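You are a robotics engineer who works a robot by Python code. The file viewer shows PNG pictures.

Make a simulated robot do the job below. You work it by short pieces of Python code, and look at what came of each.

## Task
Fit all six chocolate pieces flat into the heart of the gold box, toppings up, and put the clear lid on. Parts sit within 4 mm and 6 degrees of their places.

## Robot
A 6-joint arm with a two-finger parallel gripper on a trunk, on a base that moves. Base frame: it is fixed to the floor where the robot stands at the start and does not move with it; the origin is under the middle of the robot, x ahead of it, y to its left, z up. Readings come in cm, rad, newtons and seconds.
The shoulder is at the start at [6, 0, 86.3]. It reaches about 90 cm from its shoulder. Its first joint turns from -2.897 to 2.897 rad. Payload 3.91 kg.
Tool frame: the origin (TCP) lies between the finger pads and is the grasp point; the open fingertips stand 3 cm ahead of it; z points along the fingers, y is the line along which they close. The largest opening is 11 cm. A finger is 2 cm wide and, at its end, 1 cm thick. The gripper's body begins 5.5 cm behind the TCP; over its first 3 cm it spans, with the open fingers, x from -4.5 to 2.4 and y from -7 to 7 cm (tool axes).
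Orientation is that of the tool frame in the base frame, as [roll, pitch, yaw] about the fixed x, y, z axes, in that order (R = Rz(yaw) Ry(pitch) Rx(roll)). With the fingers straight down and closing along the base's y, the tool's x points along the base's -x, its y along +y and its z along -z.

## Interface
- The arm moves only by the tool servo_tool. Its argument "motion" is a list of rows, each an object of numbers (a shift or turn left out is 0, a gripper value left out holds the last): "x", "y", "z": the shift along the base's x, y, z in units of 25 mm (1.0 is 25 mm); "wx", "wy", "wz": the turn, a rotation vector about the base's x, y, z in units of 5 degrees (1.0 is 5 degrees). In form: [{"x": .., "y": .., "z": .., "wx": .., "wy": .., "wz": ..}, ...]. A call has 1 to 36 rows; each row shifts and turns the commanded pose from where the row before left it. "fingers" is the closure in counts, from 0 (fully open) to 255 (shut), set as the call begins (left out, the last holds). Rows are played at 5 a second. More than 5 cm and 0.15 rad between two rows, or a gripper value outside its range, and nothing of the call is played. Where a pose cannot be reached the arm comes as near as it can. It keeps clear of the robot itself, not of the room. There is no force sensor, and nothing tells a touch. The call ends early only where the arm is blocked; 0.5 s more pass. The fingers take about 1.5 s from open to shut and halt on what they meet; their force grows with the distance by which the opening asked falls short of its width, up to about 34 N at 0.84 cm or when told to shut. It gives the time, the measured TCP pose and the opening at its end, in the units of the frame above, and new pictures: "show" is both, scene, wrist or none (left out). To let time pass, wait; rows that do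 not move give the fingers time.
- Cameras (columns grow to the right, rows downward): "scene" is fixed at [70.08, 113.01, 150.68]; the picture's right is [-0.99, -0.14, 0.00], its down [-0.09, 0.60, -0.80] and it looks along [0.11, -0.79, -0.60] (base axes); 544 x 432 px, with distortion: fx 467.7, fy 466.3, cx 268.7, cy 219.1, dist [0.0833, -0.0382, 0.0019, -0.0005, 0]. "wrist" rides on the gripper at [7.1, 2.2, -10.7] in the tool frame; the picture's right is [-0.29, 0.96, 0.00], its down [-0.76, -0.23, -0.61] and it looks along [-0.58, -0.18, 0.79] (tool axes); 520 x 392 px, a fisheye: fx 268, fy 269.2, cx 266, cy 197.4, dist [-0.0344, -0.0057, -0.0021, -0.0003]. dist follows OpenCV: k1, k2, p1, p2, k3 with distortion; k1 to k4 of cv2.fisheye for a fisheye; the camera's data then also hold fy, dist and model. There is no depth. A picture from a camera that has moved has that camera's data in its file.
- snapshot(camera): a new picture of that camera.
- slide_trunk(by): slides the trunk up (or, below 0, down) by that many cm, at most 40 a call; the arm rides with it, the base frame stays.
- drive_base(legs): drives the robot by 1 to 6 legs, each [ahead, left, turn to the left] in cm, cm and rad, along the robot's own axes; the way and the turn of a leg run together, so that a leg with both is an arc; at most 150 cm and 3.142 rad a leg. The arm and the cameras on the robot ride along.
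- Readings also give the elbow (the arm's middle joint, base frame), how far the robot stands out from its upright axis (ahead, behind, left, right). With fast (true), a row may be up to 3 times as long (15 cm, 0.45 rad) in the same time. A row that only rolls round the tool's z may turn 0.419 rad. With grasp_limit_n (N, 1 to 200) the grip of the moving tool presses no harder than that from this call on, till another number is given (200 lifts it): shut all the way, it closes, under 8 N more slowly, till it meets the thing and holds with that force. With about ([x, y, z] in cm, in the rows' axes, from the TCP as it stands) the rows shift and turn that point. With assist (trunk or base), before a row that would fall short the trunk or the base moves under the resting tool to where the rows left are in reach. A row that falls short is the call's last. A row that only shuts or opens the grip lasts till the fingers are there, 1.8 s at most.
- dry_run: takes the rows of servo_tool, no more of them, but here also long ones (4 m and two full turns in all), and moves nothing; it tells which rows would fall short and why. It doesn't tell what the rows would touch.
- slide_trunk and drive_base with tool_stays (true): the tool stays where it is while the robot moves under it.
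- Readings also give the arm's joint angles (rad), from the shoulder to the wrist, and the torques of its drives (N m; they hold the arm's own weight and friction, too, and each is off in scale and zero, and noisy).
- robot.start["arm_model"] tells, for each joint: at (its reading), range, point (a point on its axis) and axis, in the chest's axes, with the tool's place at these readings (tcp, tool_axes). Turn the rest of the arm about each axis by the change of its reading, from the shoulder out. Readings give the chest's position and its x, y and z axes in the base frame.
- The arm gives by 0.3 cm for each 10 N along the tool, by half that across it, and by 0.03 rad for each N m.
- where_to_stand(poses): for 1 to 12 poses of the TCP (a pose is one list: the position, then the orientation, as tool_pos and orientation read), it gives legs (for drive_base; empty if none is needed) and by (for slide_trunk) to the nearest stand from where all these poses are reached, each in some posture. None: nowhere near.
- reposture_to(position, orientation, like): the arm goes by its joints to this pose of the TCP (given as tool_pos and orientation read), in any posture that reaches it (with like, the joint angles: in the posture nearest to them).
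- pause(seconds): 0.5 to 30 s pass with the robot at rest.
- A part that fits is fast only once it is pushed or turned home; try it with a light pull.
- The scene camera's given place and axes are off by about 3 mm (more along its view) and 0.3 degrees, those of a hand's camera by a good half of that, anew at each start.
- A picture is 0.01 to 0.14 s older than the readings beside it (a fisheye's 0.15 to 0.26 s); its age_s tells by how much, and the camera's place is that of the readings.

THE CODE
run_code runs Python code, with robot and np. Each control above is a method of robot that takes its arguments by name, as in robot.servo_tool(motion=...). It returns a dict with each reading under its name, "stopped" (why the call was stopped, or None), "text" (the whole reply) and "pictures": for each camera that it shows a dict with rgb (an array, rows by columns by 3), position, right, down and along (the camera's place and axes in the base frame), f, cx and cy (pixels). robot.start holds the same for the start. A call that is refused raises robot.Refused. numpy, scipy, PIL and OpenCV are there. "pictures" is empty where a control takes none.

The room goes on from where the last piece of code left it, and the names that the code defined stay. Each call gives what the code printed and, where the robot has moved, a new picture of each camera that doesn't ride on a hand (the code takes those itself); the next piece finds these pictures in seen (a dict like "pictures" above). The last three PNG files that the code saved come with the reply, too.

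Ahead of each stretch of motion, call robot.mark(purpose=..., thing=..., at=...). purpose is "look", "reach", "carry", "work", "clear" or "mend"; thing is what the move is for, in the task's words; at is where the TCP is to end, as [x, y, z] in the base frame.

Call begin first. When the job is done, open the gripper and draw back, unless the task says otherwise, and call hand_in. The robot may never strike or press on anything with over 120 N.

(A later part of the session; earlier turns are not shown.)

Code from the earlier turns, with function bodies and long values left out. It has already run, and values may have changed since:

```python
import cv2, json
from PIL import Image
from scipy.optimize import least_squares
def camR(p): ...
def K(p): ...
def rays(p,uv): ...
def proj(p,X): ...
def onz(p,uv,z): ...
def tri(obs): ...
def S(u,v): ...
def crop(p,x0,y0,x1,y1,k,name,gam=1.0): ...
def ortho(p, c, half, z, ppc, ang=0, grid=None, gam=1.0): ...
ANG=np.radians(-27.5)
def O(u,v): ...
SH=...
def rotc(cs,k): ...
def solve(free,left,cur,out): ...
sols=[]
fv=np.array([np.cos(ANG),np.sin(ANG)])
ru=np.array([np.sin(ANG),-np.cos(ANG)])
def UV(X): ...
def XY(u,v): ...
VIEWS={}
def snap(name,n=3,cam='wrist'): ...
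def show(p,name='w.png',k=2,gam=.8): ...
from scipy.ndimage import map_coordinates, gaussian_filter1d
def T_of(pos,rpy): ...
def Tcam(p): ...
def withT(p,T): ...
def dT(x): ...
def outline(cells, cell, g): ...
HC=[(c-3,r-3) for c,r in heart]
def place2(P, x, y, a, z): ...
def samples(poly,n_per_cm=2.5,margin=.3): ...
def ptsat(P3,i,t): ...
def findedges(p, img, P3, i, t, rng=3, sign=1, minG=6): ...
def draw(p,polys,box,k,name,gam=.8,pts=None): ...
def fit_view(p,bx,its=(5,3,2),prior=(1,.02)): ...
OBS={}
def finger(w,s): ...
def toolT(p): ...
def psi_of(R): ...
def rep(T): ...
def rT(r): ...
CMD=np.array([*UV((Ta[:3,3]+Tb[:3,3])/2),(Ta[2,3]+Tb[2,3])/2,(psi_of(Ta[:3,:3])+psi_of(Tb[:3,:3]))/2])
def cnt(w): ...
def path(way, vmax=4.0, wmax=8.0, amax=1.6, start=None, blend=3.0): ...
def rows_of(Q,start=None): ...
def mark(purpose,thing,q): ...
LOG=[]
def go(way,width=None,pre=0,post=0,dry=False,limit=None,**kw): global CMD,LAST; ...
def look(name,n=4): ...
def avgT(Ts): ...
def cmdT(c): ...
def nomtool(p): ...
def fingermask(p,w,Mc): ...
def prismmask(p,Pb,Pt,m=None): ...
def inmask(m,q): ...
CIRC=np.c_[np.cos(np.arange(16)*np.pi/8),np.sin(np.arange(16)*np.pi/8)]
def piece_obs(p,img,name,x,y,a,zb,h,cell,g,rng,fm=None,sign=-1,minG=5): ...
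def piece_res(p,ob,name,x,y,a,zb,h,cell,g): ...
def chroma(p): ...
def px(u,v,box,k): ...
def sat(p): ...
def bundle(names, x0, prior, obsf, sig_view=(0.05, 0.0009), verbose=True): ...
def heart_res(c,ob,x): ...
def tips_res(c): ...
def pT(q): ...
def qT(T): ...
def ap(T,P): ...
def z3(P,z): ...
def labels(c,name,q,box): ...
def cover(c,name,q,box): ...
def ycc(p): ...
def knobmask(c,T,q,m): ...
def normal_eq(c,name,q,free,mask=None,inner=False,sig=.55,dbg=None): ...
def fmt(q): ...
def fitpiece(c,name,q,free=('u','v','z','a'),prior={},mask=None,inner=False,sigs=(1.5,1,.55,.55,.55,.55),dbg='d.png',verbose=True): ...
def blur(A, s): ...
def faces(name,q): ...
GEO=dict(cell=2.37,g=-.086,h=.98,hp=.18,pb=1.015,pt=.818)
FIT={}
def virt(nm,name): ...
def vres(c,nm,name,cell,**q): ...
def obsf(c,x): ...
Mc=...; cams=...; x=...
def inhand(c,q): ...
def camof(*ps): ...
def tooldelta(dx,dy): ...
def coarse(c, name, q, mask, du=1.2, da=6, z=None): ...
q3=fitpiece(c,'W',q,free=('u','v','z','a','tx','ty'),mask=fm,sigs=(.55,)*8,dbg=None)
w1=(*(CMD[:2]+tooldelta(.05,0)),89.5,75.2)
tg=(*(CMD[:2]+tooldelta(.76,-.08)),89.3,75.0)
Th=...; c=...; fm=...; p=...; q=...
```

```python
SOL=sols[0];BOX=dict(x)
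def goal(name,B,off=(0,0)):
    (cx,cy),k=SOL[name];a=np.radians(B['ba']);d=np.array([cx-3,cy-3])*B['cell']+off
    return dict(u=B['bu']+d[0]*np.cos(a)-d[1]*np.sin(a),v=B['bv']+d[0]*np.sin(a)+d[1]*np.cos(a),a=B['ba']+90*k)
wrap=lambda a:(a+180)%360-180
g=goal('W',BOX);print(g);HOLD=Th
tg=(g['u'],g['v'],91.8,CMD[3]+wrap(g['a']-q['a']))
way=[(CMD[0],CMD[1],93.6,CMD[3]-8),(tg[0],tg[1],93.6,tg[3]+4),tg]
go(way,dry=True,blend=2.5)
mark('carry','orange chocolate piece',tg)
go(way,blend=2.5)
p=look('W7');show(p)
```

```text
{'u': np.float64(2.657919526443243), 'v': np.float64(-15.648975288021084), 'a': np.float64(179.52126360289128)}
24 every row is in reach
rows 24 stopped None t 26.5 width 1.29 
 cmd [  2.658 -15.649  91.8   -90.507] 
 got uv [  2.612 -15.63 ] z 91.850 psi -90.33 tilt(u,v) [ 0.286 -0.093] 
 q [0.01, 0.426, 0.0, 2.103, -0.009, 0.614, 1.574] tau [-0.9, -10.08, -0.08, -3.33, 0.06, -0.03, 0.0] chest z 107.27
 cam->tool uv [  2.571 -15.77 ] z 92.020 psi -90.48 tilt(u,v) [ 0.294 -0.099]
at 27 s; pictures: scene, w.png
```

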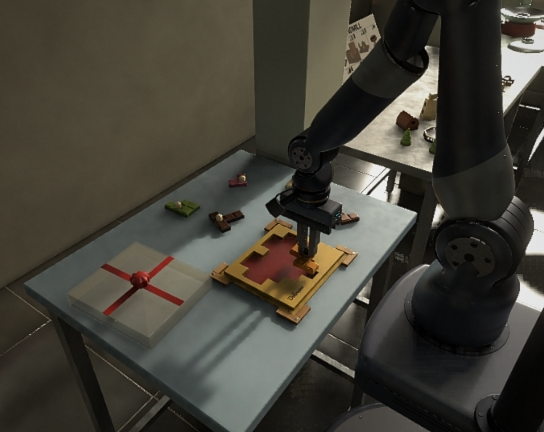

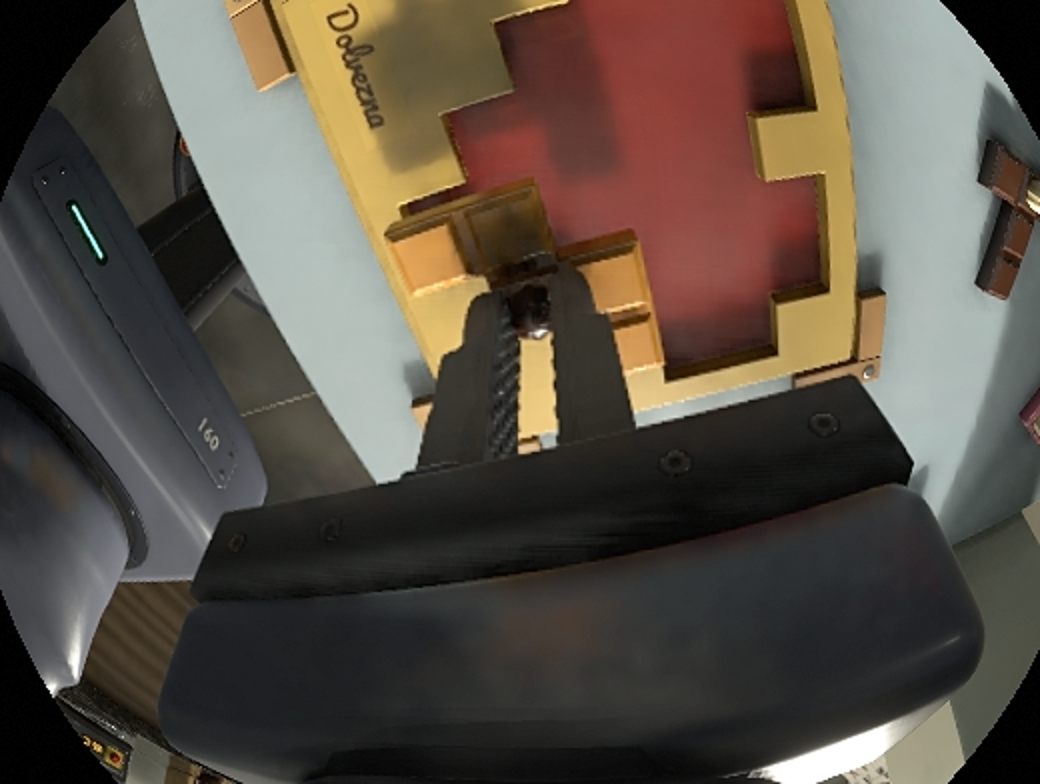

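```python
def piecemask(c,name,q,m):
    q={**GEO,**q};T=pT(q);P=outline(SH[name],q['cell'],q['g']+.03)
    prismmask(c,ap(T,z3(P,0)),ap(T,z3(P,q['h']+q['hp'])),m);return knobmask(c,T,q,m)
def boxP(B,dz=0): return place2(outline(HC,B['cell'],B['gb']),*XY(B['bu'],B['bv']),ANG+np.radians(B['ba']),B['bz']+dz)
def fitbox(c,B,mask,free=('bu','bv','ba','bz','gb'),rngs=(4,2.5,1.5,1.5),prior={},dbg='b.png',verbose=True,box=(150,0,460,230),k=4):
    B=dict(B);img=c['rgb'][...,1].astype(float);i,t=samples(outline(HC,B['cell'],B['gb']),5,.25)
    for rng in rngs:
        P=boxP(B);e,n,ok,G=findedges(c,img,P,i,t,rng,1,5);q=proj(c,ptsat(P,i,t))
        for s_ in(-2.5,0,2.5): ok&=~inmask(mask,q+s_*n)
        ok&=np.hypot(q[:,0]-266,q[:,1]-197)<275
        def f(y):
            b={**B,**dict(zip(free,y))}
            return np.r_[((proj(c,ptsat(boxP(b),i,t))-e)*n).sum(1)[ok],[(b[k]-m)/s_ for k,(m,s_) in prior.items()]]
        o=least_squares(f,[B[k] for k in free],loss='cauchy',f_scale=.4);B.update(zip(free,o.x))
    r=f(o.x)[:ok.sum()];sd=np.sqrt(np.diag(np.linalg.inv(o.jac.T@o.jac)))*.5
    if verbose: print('box',' '.join('%s=%.3f(%.3f)'%(k,B[k],sd[j]) for j,k in enumerate(free)),'n',ok.sum(),'mad px %.2f'%np.median(abs(r)))
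    good=np.nonzero(ok)[0][abs(r)<.8]
    if dbg: draw(c,[(boxP(B),(0,255,255))],box,k,dbg,pts=e[good])
    return B,(i[good],t[good],e[good],n[good])
def held(c,Th): return qT(Tcam(c)@np.linalg.inv(Mc)@Th)
c=camof(p);fm=fingermask(p,1.29,Mc)
qh=held(c,HOLD);print(fmt(qh))
B,OBS['W7']=fitbox(c,BOX,piecemask(c,'W',qh,fm.copy()))
q=fitpiece(c,'W',qh,mask=fm,sigs=(1,.55,.55,.55,.55));Th=inhand(c,q)
q3=fitpiece(c,'W',q,free=('u','v','z','a','tx','ty'),mask=fm,sigs=(.55,)*6,dbg=None);inhand(c,q3)
print(fmt(goal('W',B)))
```

```text
u=2.617 v=-15.703 z=87.257 a=179.737 tx=-0.232 ty=-0.091
box bu=0.268(0.010) bv=-10.805(0.007) ba=-0.448(0.047) bz=85.982(0.022) gb=0.057(0.006) n 178 mad px 0.10
W u=2.621(0.005) v=-15.718(0.003) z=87.292(0.010) a=179.998(0.035) rms [11.6  2.4  2.8] last step 0.1
 piece origin in tool [ 0.008 -0.03   4.598] piece z in tool (deg) [-0.101  0.169] yaw -0.44
W u=2.606(0.006) v=-15.696(0.004) z=87.264(0.012) a=180.309(0.068) tx=1.171(0.207) ty=0.683(0.163) rms [11.4  2.4  2.7] last step 0.22
 piece origin in tool [ 0.024 -0.008  4.626] piece z in tool (deg) [-0.886 -1.228] yaw -0.76
u=2.617 v=-15.598 a=179.552
at 27 s; pictures: b.png, d.png
```

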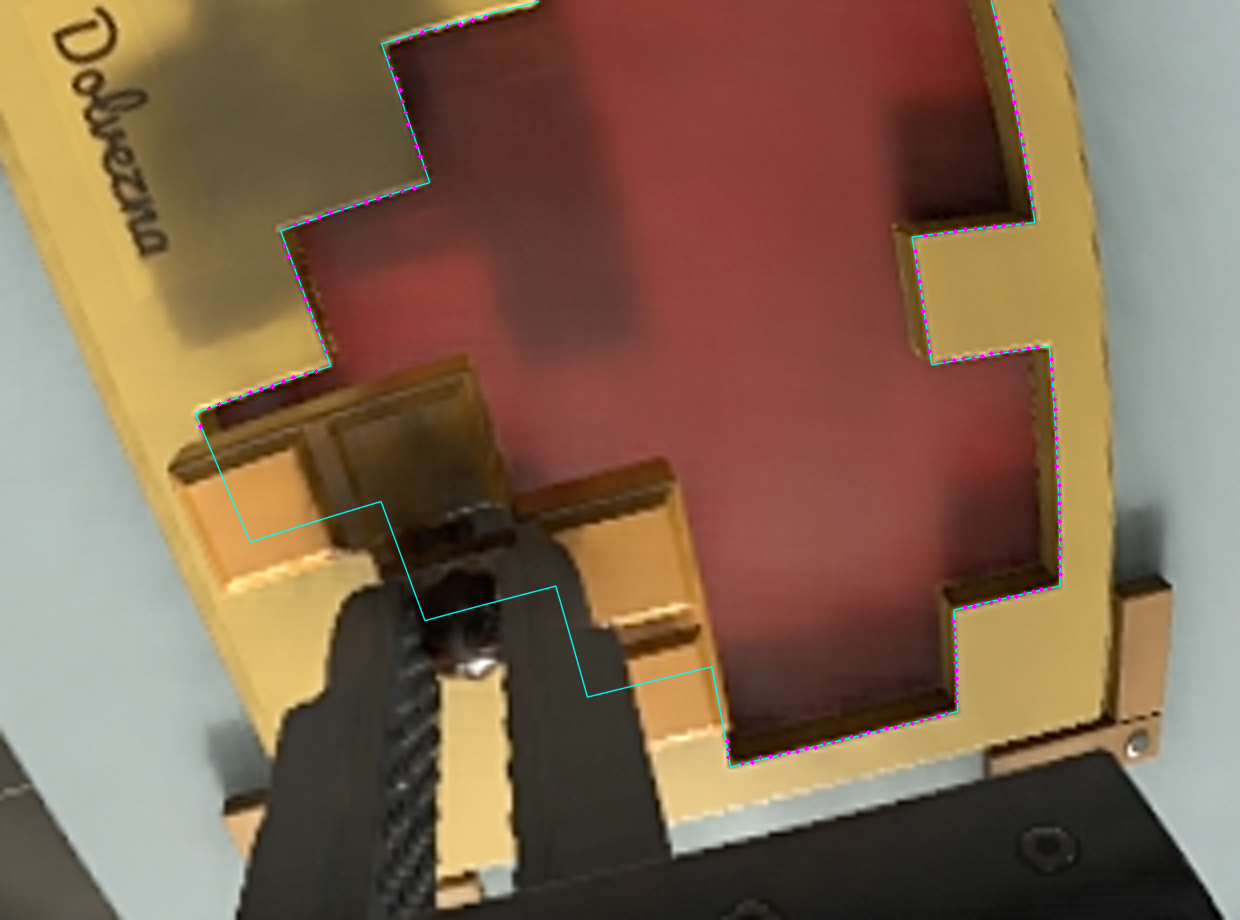

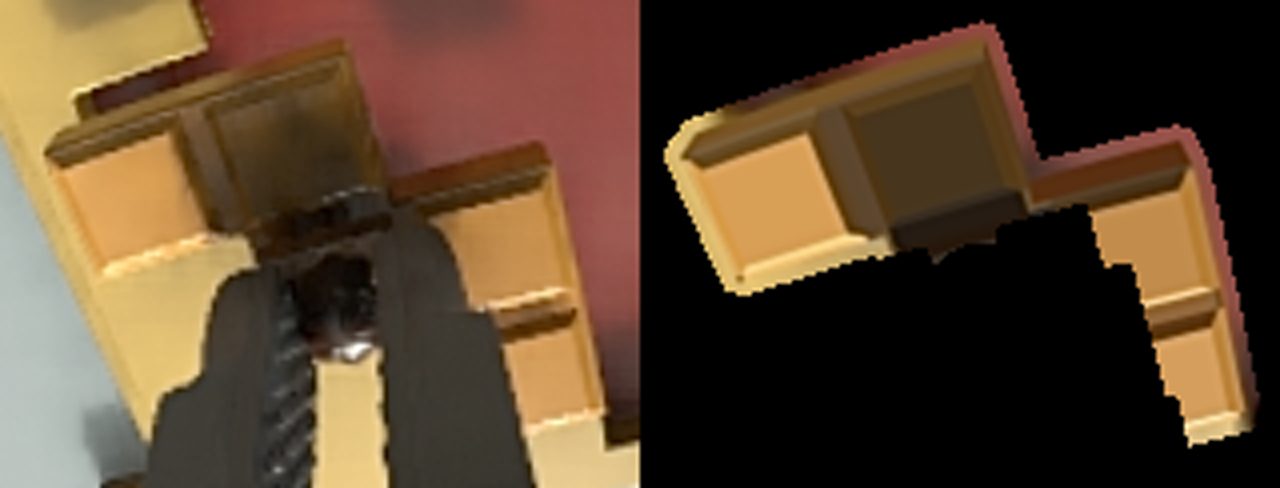

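```python
draw(c,[(boxP(B),(0,255,255)),(boxP(B,-.6),(0,255,0)),(boxP(B,-1.0),(255,255,255))],(320,20,440,200),6,'b.png',.5)
# wall foot along the far walls
P=boxP(B);i,t=samples(outline(HC,B['cell'],B['gb']),5,.5);D=P[(i+1)%len(P)]-P[i];N=np.c_[D[:,1],-D[:,0],0*D[:,0]];N/=np.linalg.norm(N,axis=1)[:,None]
X=ptsat(P,i,t);far=((X-c['position'])*N).sum(1)>6;m=piecemask(c,'W',qh,fm.copy());qq=proj(c,X);far&=~inmask(m,qq)&(qq[:,1]>5)
dz=np.arange(-1.8,.5,.1)
for d in dz:
    qq=proj(c,X[far]+[0,0,d]);print(round(d,1),[round(map_coordinates(c['rgb'][...,k].astype(float),[qq[:,1],qq[:,0]],order=3).mean(),1) for k in range(3)])
```

```text
-1.8 [np.float64(68.4), np.float64(29.3), np.float64(23.8)]
-1.7 [np.float64(66.6), np.float64(28.5), np.float64(23.2)]
-1.6 [np.float64(64.5), np.float64(27.5), np.float64(22.5)]
-1.5 [np.float64(61.9), np.float64(26.1), np.float64(21.2)]
-1.4 [np.float64(59.8), np.float64(25.1), np.float64(20.3)]
-1.3 [np.float64(57.6), np.float64(24.1), np.float64(19.2)]
-1.2 [np.float64(55.1), np.float64(23.0), np.float64(17.3)]
-1.1 [np.float64(52.9), np.float64(22.6), np.float64(15.0)]
-1.0 [np.float64(52.7), np.float64(24.8), np.float64(14.2)]
-0.9 [np.float64(54.5), np.float64(29.4), np.float64(14.8)]
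-0.8 [np.float64(57.0), np.float64(34.3), np.float64(15.7)]
-0.7 [np.float64(58.9), np.float64(37.8), np.float64(15.7)]
-0.6 [np.float64(60.0), np.float64(39.7), np.float64(15.1)]
-0.5 [np.float64(60.8), np.float64(40.4), np.float64(14.2)]
-0.4 [np.float64(61.1), np.float64(40.3), np.float64(12.6)]
-0.3 [np.float64(60.2), np.float64(38.5), np.float64(9.5)]
-0.2 [np.float64(60.1), np.float64(36.9), np.float64(5.7)]
-0.1 [np.float64(75.3), np.float64(50.0), np.float64(11.7)]
0.0 [np.float64(119.6), np.float64(91.6), np.float64(43.0)]
0.1 [np.float64(165.8), np.float64(135.0), np.float64(77.4)]
0.2 [np.float64(180.5), np.float64(147.8), np.float64(83.4)]
0.3 [np.float64(178.0), np.float64(144.2), np.float64(76.2)]
0.4 [np.float64(176.7), np.float64(142.6), np.float64(72.9)]
at 27 s; pictures: b.png
```

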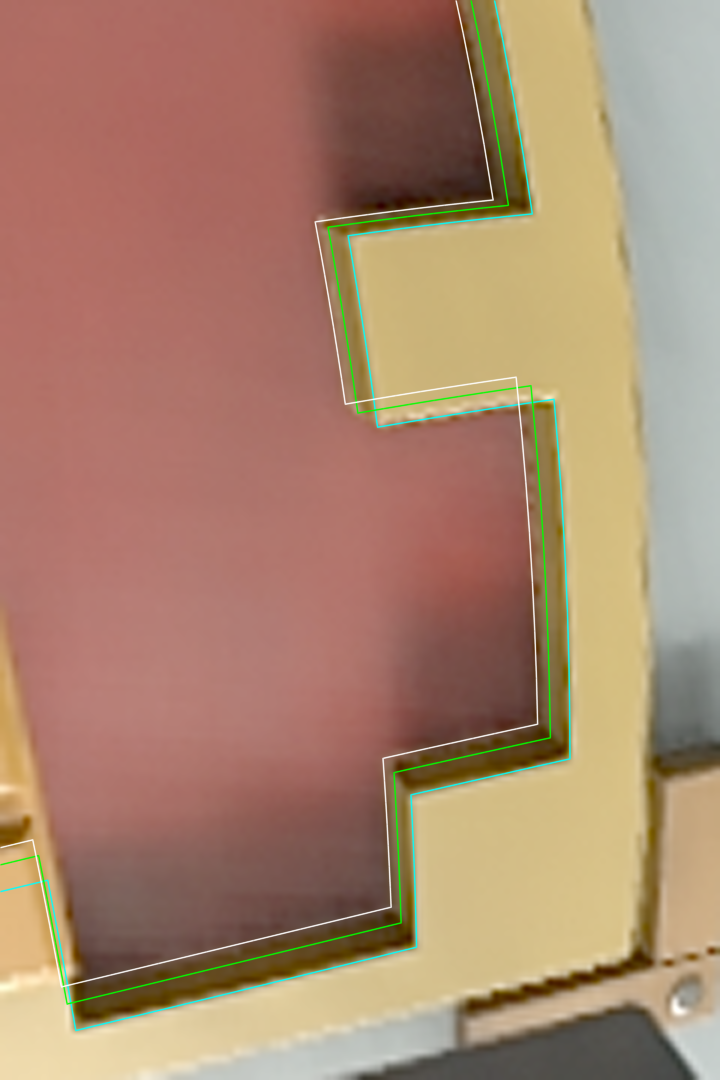

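```python
DEPTH=.89
def lower(q,B,name,off=(0,0),extra=.03):
    g=goal(name,B,off);d=np.array([g['u']-q['u'],g['v']-q['v'],B['bz']-DEPTH-extra-q['z'],wrap(g['a']-q['a'])]);print('shift',d)
    w1=CMD+d*[1,1,0,1];w1[2]+=min(0,B['bz']+.45-q['z'])
    return [tuple(w1),tuple(CMD+d)]
qa={**q,'u':2.615,'v':-15.708,'z':87.275,'a':180.05}
way=lower(qa,B,'W');mark('carry','orange chocolate piece',way[-1])
go(way,blend=.2,vmax=.5,amax=.3)
PLACED={}
def measure(nm,name,w,Th=None,q0=None,inner=False,sigs=(1,.55,.55,.55,.55),tilt=True):
    p=look(nm);c=camof(p);fm=fingermask(p,w,Mc);qh=held(c,Th) if q0 is None else q0
    m=piecemask(c,name,{**qh,'z':qh['z']+.9,'h':.1} if qh['z']<85.5 else qh,fm.copy())
    for n,qq in PLACED.items():
        if n!=name: knobmask(c,pT(qq),GEO,m)
    B,OBS[nm]=fitbox(c,BOX,m,free=('bu','bv','ba','bz'))
    q=fitpiece(c,name,qh,mask=fm,inner=inner,sigs=sigs);Tq=inhand(c,q);g=goal(name,B)
    def rel(q): return 'off from place: du %.3f dv %.3f da %.2f  above floor %.3f'%(q['u']-g['u'],q['v']-g['v'],wrap(q['a']-g['a']),q['z']-B['bz']+DEPTH)
    print(' ',rel(q))
    if Th is not None: print('  by the earlier hold:',rel(qh))
    if tilt:
        q3=fitpiece(c,name,q,free=('u','v','z','a','tx','ty'),mask=fm,inner=inner,sigs=(.55,)*5,dbg=None);print(' ',rel(q3))
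    return p,c,B,q,Tq
BOX['gb']=.052
p,c,B,q,Th=measure('W8','W',1.29,Th,inner=True)
```

```text
shift [ 0.002  0.11  -2.213 -0.498]
rows 7 stopped None t 28.1 width 1.29 
 cmd [  2.66  -15.539  89.587 -91.005] 
 got uv [  2.615 -15.505] z 89.820 psi -90.91 tilt(u,v) [ 0.228 -0.095] 
 q [0.01, 0.496, 0.0, 2.107, -0.01, 0.541, 1.587] tau [-1.35, -9.12, -0.01, -3.14, 0.06, -0.09, 0.03] chest z 107.28
 cam->tool uv [  2.528 -15.613] z 89.749 psi -90.81 tilt(u,v) [ 0.201 -0.091]
box bu=0.328(0.007) bv=-10.807(0.005) ba=-0.480(0.045) bz=85.873(0.011) n 146 mad px 0.10
W u=2.606(0.006) v=-15.595(0.004) z=85.099(0.013) a=179.956(0.043) rms [12.1  2.7  3.3] last step 0.07
 piece origin in tool [ 0.006 -0.038  4.619] piece z in tool (deg) [-0.101  0.169] yaw -0.86
  off from place: du -0.069 dv 0.006 da 0.44  above floor 0.116
  by the earlier hold: off from place: du -0.071 dv 0.015 da 0.01  above floor 0.137
W u=2.529(0.009) v=-15.564(0.007) z=85.148(0.017) a=179.794(0.106) tx=0.455(0.296) ty=2.032(0.197) rms [11.6  2.6  3.2] last step 0.35
  off from place: du -0.145 dv 0.038 da 0.27  above floor 0.165
at 28 s; pictures: scene, b.png, d.png
```

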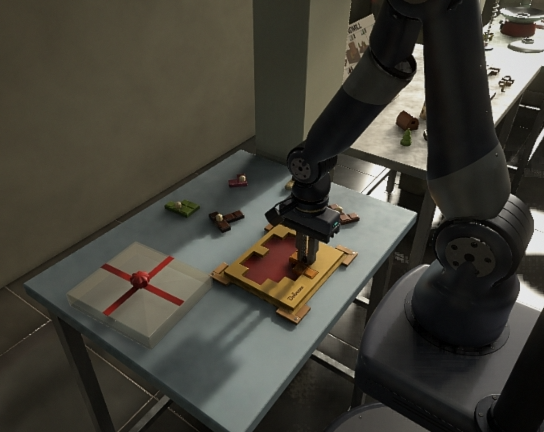

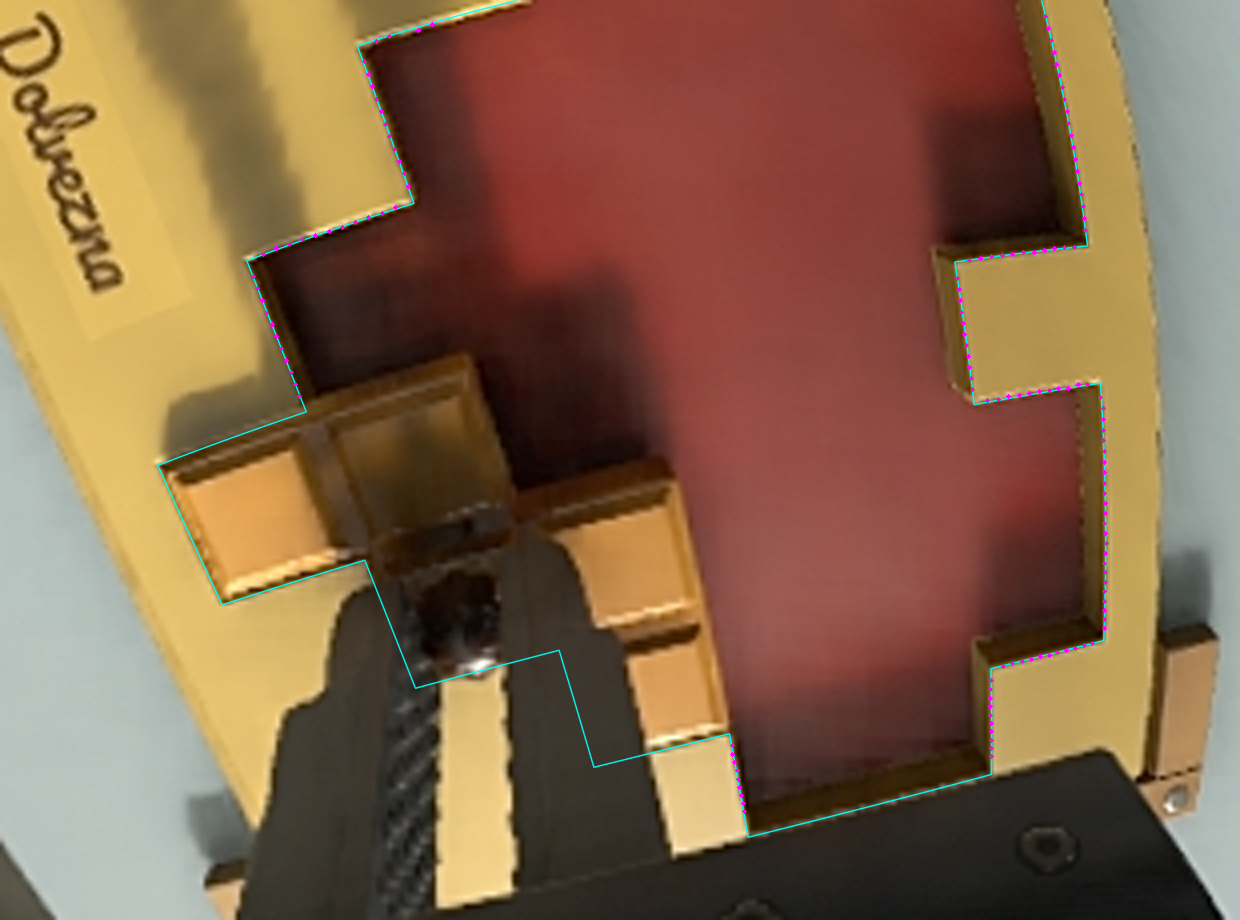

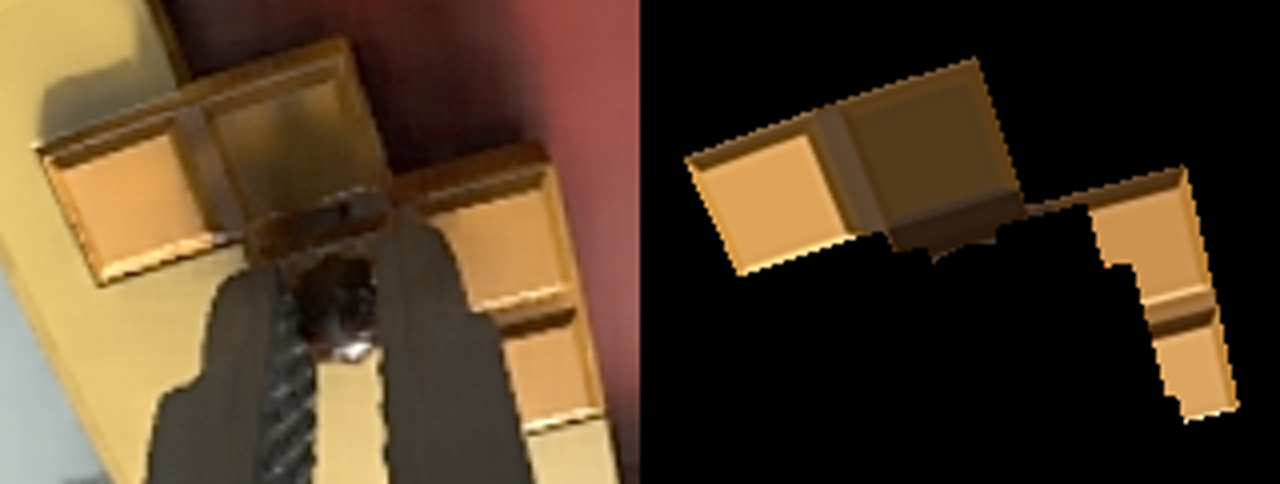

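```python
tg=(CMD[0],CMD[1],93.0,CMD[3]);mark('clear','orange chocolate piece',tg)
go([tg],width=3.2,pre=2)
p,c,B,q,_=measure('W9','W',3.05,q0={**q,'z':85.05,'tx':0,'ty':0},inner=True);PLACED['W']=q
INIT={'F':dict(u=21.4,v=-12.6,a=-31),'T':dict(u=3.5,v=7.8,a=-21),'L':dict(u=27.4,v=3.4,a=9),'V':dict(u=19.3,v=13.6,a=42),'P':dict(u=1.6,v=19.7,a=2)}
scc=cams['sc'];ims=[]
for n,q0 in INIT.items():
    q0={**GEO,**q0,'z':84.7};T=pT(q0);P=outline(SH[n],GEO['cell'],GEO['g'])
    row=[]
    for cc in(scc,cams['a1']):
        m=proj(cc,T[:3,3])[0].astype(int)
        row.append(draw(cc,[(ap(T,z3(P,1.0)),(0,255,255))],(m[0]-28,m[1]-28,m[0]+28,m[1]+28),5,None,.6))
    ims.append(np.vstack(row))
Image.fromarray(np.hstack(ims)).save('o.png')
```

```text
rows 5 stopped None t 30.0 width 3.15 
 cmd [  2.66  -15.539  93.    -91.005] 
 got uv [  2.621 -15.603] z 93.130 psi -90.85 tilt(u,v) [ 0.342 -0.096] 
 q [0.012, 0.393, 0.0, 2.091, -0.009, 0.66, 1.581] tau [-0.7, -8.81, -0.13, -4.12, 0.03, -0.01, 0.02] chest z 107.27
 cam->tool uv [  2.586 -15.729] z 93.078 psi -90.93 tilt(u,v) [ 0.243 -0.183]
box bu=0.347(0.007) bv=-10.807(0.006) ba=-0.417(0.054) bz=86.083(0.014) n 163 mad px 0.10
W u=2.643(0.009) v=-15.561(0.006) z=85.105(0.027) a=179.691(0.075) rms [14.7  3.9  4.8] last step 0.11
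 piece origin in tool [0.007 0.076 7.965] piece z in tool (deg) [-0.197 -0.09 ] yaw -0.62
  off from place: du -0.056 dv 0.037 da 0.11  above floor -0.088
W u=2.650(0.013) v=-15.558(0.012) z=85.101(0.028) a=179.739(0.154) tx=0.077(0.475) ty=-0.197(0.419) rms [14.7  3.9  4.7] last step 0.28
  off from place: du -0.049 dv 0.039 da 0.16  above floor -0.091
at 30 s; pictures: scene, b.png, d.png, o.png
```

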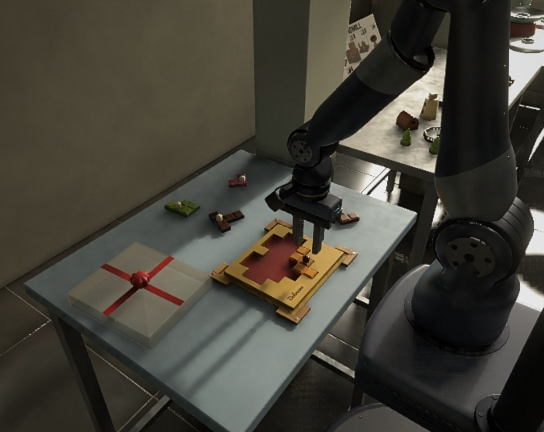

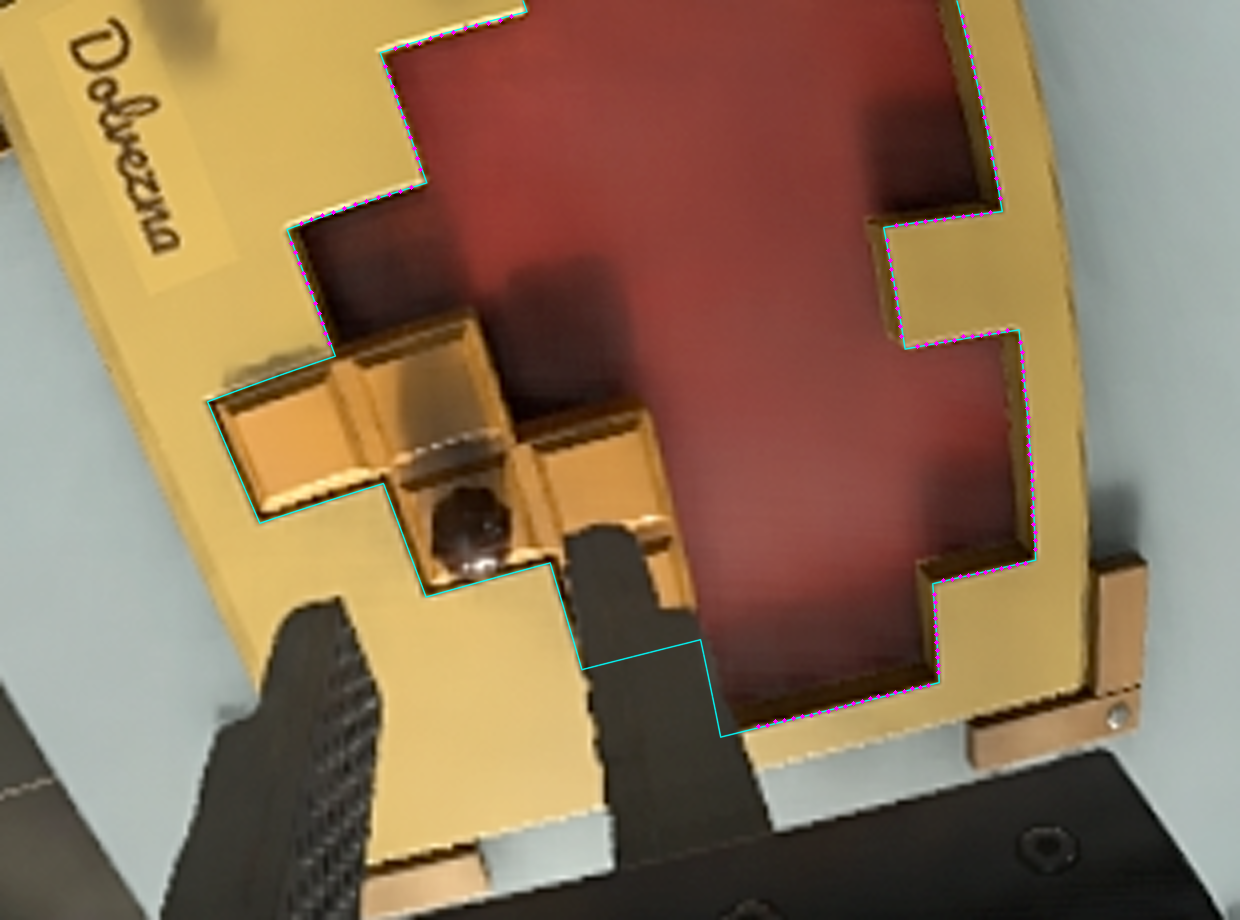

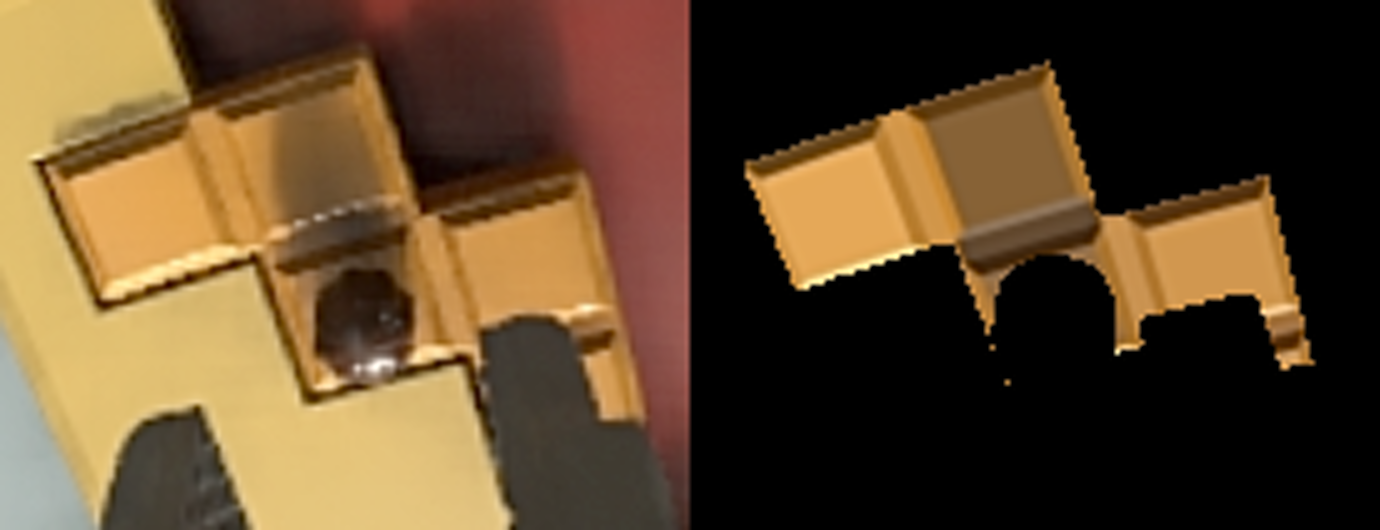

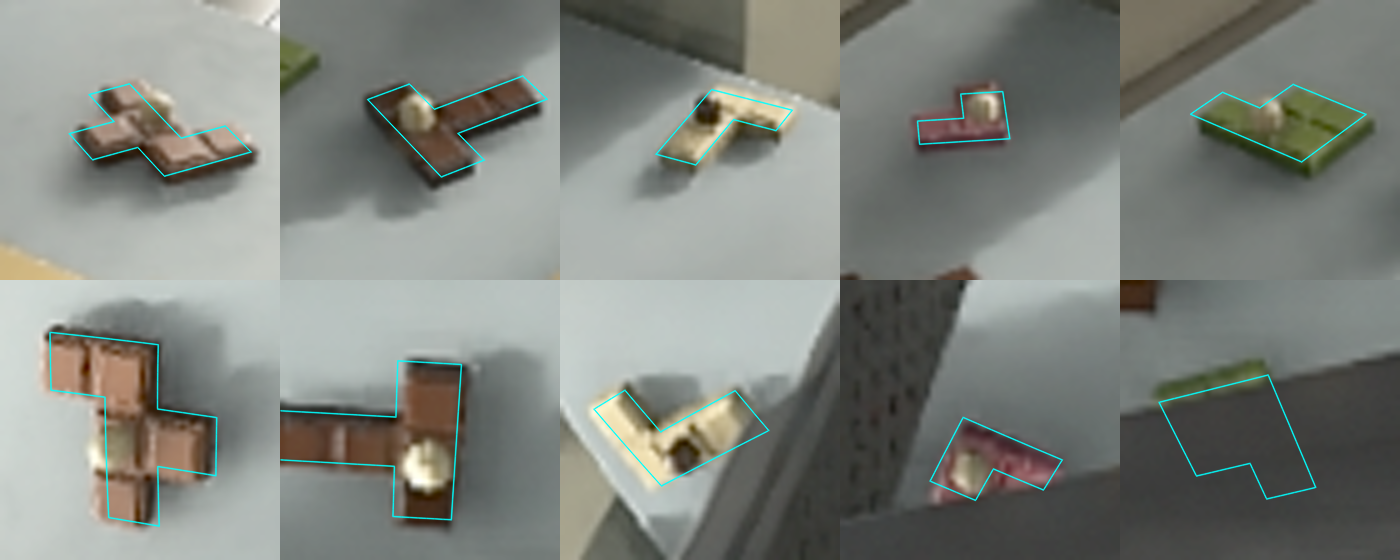

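```python
PLACED['W']={**q,'z':85.1}
scn=snap('sc2',6,'scene');scn=withT(scn,Tcam(cams['sc']))
EST={};ims=[]
for n,q0 in INIT.items():
    q0={**q0,'z':84.7}
    qs=fitpiece(cams['sc'],n,q0,free=('u','v','a'),sigs=(2,2,1.5,1.5,1,1,.8,.8),dbg=None)
    if n in 'FTLV':
        qw=fitpiece(cams['a1'],n,qs,free=('u','v','a'),mask=fingermask(VIEWS['a1'],11,Mc),sigs=(2,2,1.5,1.5,1,1,.8,.8),dbg=None)
    else: qw=qs
    EST[n]={**qs,**{k:(qs[k]+qw[k])/2 for k in 'uva'}};row=[]
    for cc,qq in((scn,qs),(cams['a1'],qw)):
        T=pT(qq);P=outline(SH[n],GEO['cell'],GEO['g']);m=proj(cc,T[:3,3])[0].astype(int)
        row.append(draw(cc,[(ap(T,z3(P,1.0)),(0,255,255)),(ap(T,z3(CIRC*.62,2.0)),(255,0,255))],(m[0]-28,m[1]-28,m[0]+28,m[1]+28),5,None,.6))
    ims.append(np.vstack(row))
Image.fromarray(np.hstack(ims)).save('o.png')
```

```text
F u=22.013(0.014) v=-12.700(0.011) a=-33.311(0.238) rms [5.2 0.4 0.3] last step 0.93
F u=21.987(0.010) v=-12.643(0.008) a=-33.742(0.163) rms [5.2 0.6 0.5] last step 0.5
T u=3.476(0.018) v=8.280(0.013) a=-23.613(0.245) rms [3.9 0.3 0.2] last step 1.64
T u=3.501(0.010) v=8.385(0.011) a=-23.001(0.171) rms [4.2 0.4 0.3] last step 0.24
L u=27.598(0.033) v=3.372(0.024) a=8.823(0.542) rms [9.8 0.6 0.8] last step 1.78
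L u=27.941(0.032) v=3.559(0.022) a=7.742(0.509) rms [8.  0.5 0.7] last step 2.09
V u=19.463(0.035) v=14.079(0.033) a=44.932(0.606) rms [2.5 0.7 0.3] last step 3.37
V u=19.711(0.051) v=14.475(0.100) a=46.601(2.193) rms [3.4 0.5 0.3] last step 4.18
P u=1.694(0.018) v=19.339(0.020) a=2.572(0.283) rms [1.9 0.2 0.3] last step 0.89
at 30 s; pictures: o.png
```

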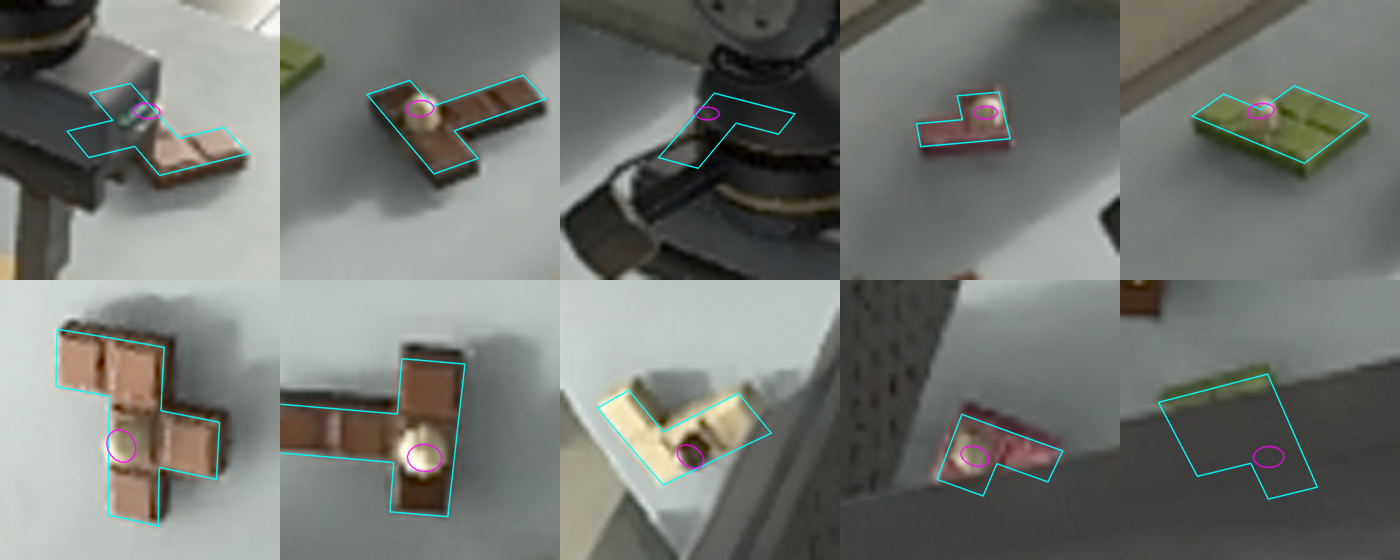

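```python
NAME={'W':'orange','F':'milk-brown','L':'white','T':'dark','P':'green','V':'pink'}
thing=lambda n:NAME[n]+' chocolate piece'
def hover(n,psi,via=[],zh=92.3,**kw):
    e=EST[n];tg=(e['u'],e['v'],zh,psi);way=list(via)+[tg]
    go(way,dry=True,**kw);mark('reach',thing(n),tg);go(way,**kw)
def seepiece(nm,n,q0,w=3.05,sigs=(2,2,1.5,1.5,1,1,.55,.55,.55,.55)):
    p=look(nm);c=camof(p);fm=fingermask(p,w,Mc)
    q=fitpiece(c,n,q0,mask=fm,sigs=sigs);Th=inhand(c,q);return p,c,q,Th
hover('F',-33.5,via=[(13,-13.8,94.2,-60)])
p,c,q,Th=seepiece('F1','F',EST['F']);crop(p,150,40,400,230,5,'w.png',.8)
```

```text
10 every row is in reach
rows 10 stopped None t 33.1 width 3.15 
 cmd [ 22.    -12.672  92.3   -33.5  ] 
 got uv [ 21.799 -12.553] z 92.380 psi -33.61 tilt(u,v) [-0.315  0.209] 
 q [0.552, 0.567, 0.0, 1.826, 0.009, 0.749, 0.03] tau [-0.96, -12.89, -0.02, -4.17, 0.02, 0.07, 0.05] chest z 107.27
 cam->tool uv [ 21.829 -12.785] z 92.351 psi -33.65 tilt(u,v) [-0.345  0.071]
F u=22.019(0.005) v=-12.543(0.003) z=84.743(0.014) a=-33.735(0.043) rms [8.9 1.6 1.3] last step 0.03
 piece origin in tool [-0.191 -0.08   7.6  ] piece z in tool (deg) [0.044 0.235] yaw -89.85
at 33 s; pictures: scene, d.png, w.png
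```

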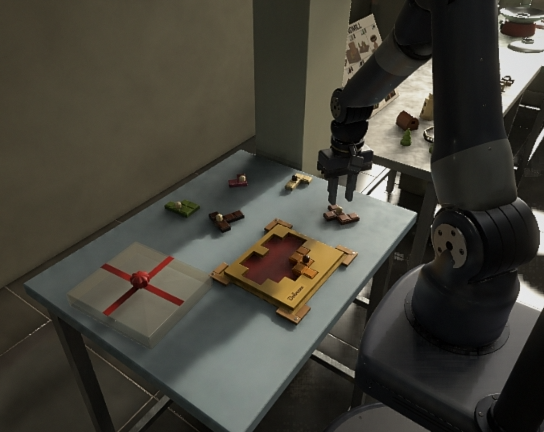

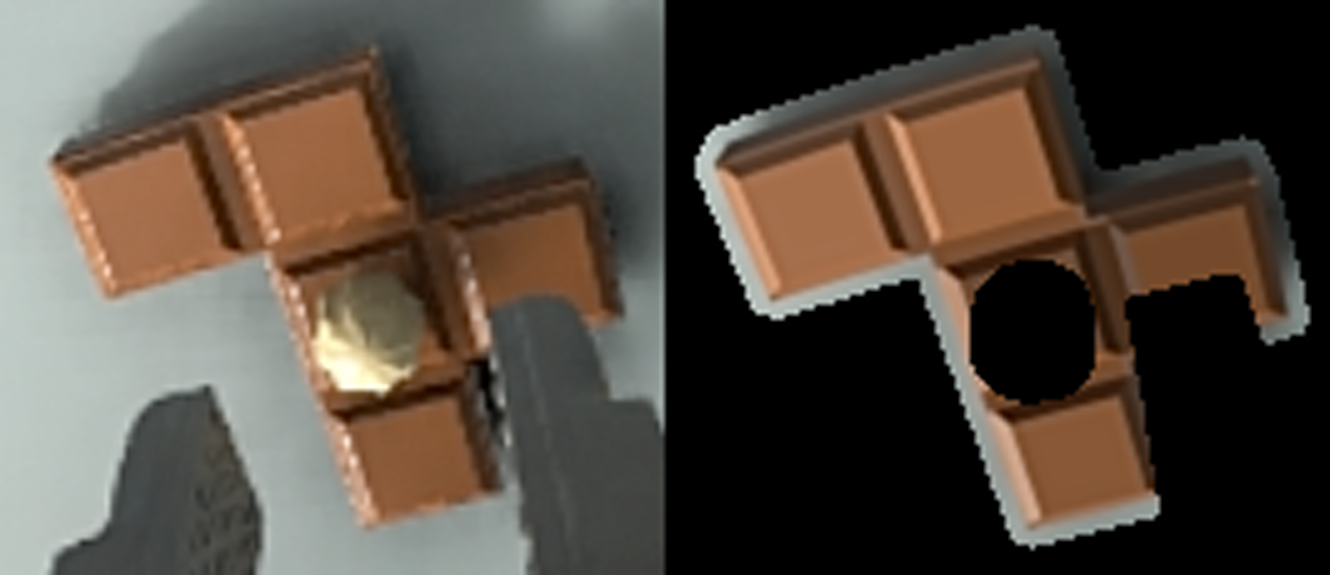

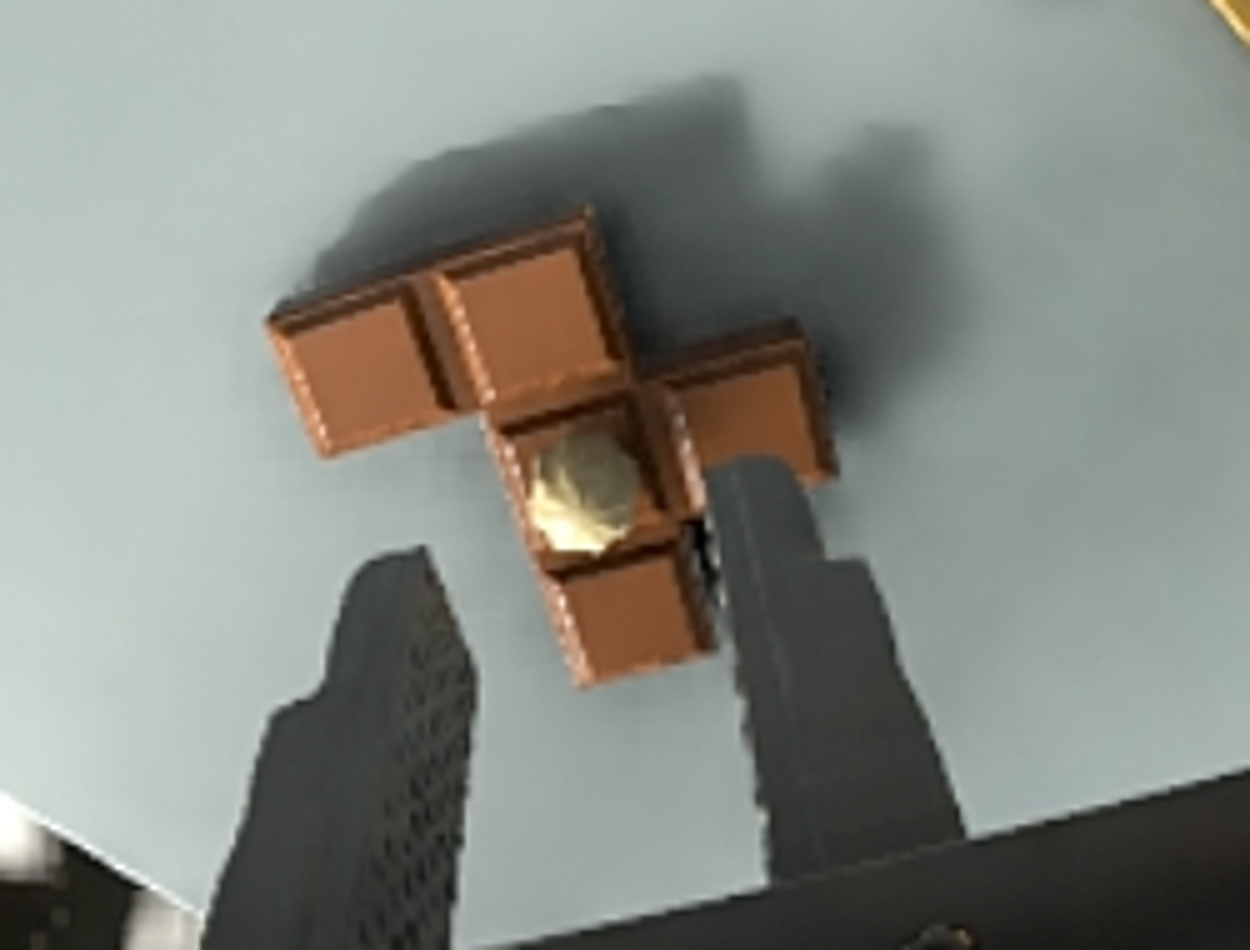

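```python
def grasp(n,q,Th,nm,dpsi=0,zt=4.68):
    tg=(*(CMD[:2]+tooldelta(Th[0,3],Th[1,3])),CMD[2]-(Th[2,3]-zt),CMD[3]+dpsi)
    mark('reach',thing(n),tg);go([(tg[0],tg[1],min(CMD[2],tg[2]+1.8),tg[3]),tg],blend=.6,vmax=1.3,amax=.6)
    p,c,q,Th=seepiece(nm+'a',n,q,sigs=(1.5,1,1,.55,.55,.55,.55))
    if not(abs(Th[0,3])<.3 and abs(Th[1,3])<.3 and 4.45<Th[2,3]<4.95): print('NOT CLOSED');return p,c,q,Th
    go([],width=0,post=1,limit=18)
    return seepiece(nm+'b',n,q,w=1.29,sigs=(1.5,1,.55,.55,.55,.55))
p,c,q,Th=grasp('F',q,Th,'F2')
```

```text
rows 5 stopped None t 34.6 width 3.15 
 cmd [ 22.172 -12.557  89.38  -33.5  ] 
 got uv [ 22.075 -12.454] z 89.330 psi -33.61 tilt(u,v) [-0.315  0.209] 
 q [0.557, 0.642, 0.0, 1.829, 0.009, 0.67, 0.023] tau [-0.4, -13.14, 0.05, -3.75, 0.09, -0.05, -0.03] chest z 107.18
 cam->tool uv [ 22.188 -12.689] z 89.428 psi -33.60 tilt(u,v) [-0.241  0.144]
F u=22.134(0.006) v=-12.554(0.003) z=84.600(0.013) a=-33.621(0.045) rms [10.2  2.6  2.2] last step 0.12
 piece origin in tool [-0.005 -0.002  4.779] piece z in tool (deg) [0.004 0.219] yaw -89.95
rows 1 stopped None t 36.0 width 1.27 
 cmd [ 22.172 -12.557  89.38  -33.5  ] 
 got uv [ 22.044 -12.481] z 89.290 psi -33.67 tilt(u,v) [0.219 0.267] 
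 q [0.553, 0.641, 0.0, 1.834, 0.002, 0.66, 0.031] tau [-0.86, -13.89, -0.11, -3.52, 0.03, -0.04, 0.07] chest z 107.18
 cam->tool uv [ 21.934 -12.616] z 89.398 psi -33.56 tilt(u,v) [0.054 0.274]
F u=22.098(0.006) v=-12.536(0.003) z=84.571(0.015) a=-33.850(0.055) rms [10.2  2.5  2.1] last step 0.12
 piece origin in tool [-0.023 -0.033  4.785] piece z in tool (deg) [-0.201  0.024] yaw -89.73
at 36 s; pictures: scene, d.png
```

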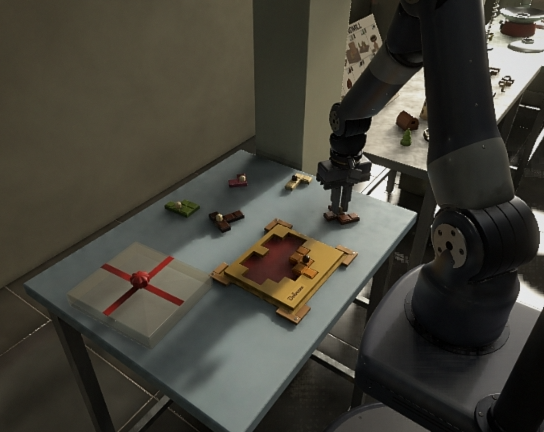

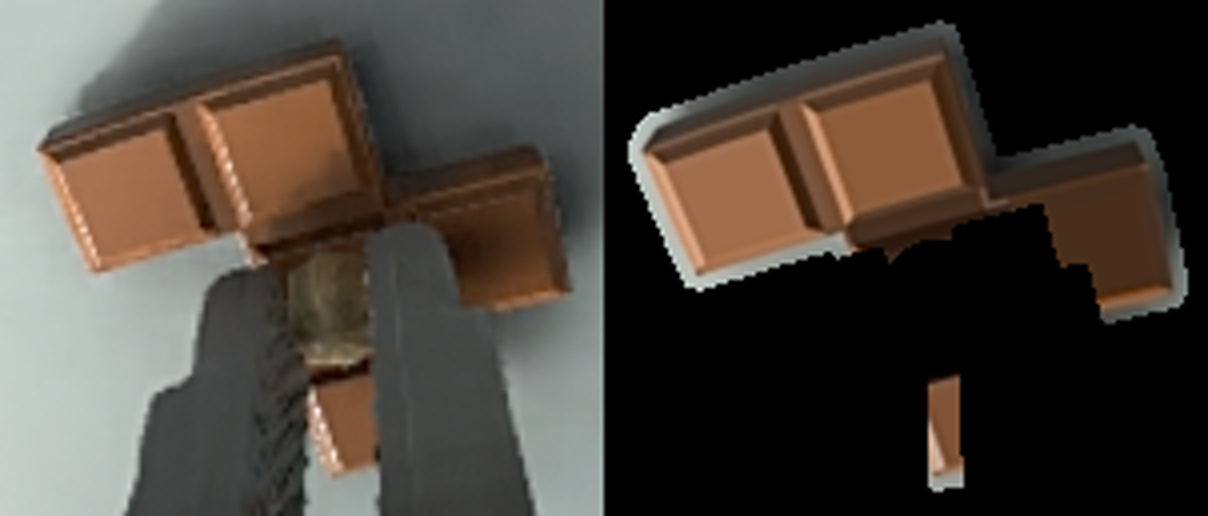

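```python
BOX.update(bu=.31,bv=-10.81,ba=-.45,bz=85.98)
def carry(n,q,Th,dpsi=None,zt=94.3,zh=86.9,via=[]):
    g=goal(n,BOX);d=wrap(g['a']-q['a']) if dpsi is None else dpsi+wrap(g['a']-q['a']-dpsi)
    psi=CMD[3]+d;o=cmdT([0,0,0,psi])[:3,:3]@[Th[0,3],Th[1,3],0]
    tg=(g['u']-o[:2]@ru,g['v']-o[:2]@fv,zh+Th[2,3],psi);sg=np.sign(d)
    way=[(CMD[0],CMD[1],zt,CMD[3]+sg*min(8,abs(d)/4))]+list(via)+[(tg[0],tg[1],zt,tg[3]-sg*min(2,abs(d)/4)),tg]
    go(way,dry=True,blend=2.2);mark('carry',thing(n),tg);go(way,blend=2.2)
carry('F',q,Th);HOLD=Th
p,c,B,q,Th=measure('F3','F',1.29,HOLD)
```

```text
19 every row is in reach
rows 19 stopped None t 41.0 width 1.27 
 cmd [ -2.073 -13.211  91.685  89.9  ] 
 got uv [ -2.021 -13.205] z 91.800 psi 89.81 tilt(u,v) [-0.058 -0.148] 
 q [-0.134, 0.48, 0.0, 2.014, 0.002, 0.651, -1.436] tau [-0.29, -10.54, -0.09, -3.62, 0.06, -0.05, -0.03] chest z 107.2
 cam->tool uv [ -2.06  -13.235] z 91.750 psi 90.02 tilt(u,v) [ 0.071 -0.307]
box bu=0.319(0.005) bv=-10.778(0.006) ba=-0.509(0.042) bz=85.931(0.011) n 213 mad px 0.10
F u=-2.041(0.005) v=-13.223(0.004) z=87.070(0.012) a=89.346(0.040) rms [10.7  1.7  1.7] last step 0.04
 piece origin in tool [ 0.01  -0.006  4.675] piece z in tool (deg) [-0.201  0.024] yaw -89.43
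  off from place: du 0.049 dv -0.079 da -0.15  above floor 2.029
  by the earlier hold: off from place: du 0.016 dv -0.053 da 0.15  above floor 1.918
F u=-2.047(0.005) v=-13.229(0.006) z=87.063(0.013) a=89.429(0.069) tx=-0.437(0.204) ty=-0.072(0.138) rms [10.5  1.7  1.7] last step 0.21
  off from place: du 0.043 dv -0.085 da -0.06  above floor 2.022
at 41 s; pictures: scene, b.png, d.png
```

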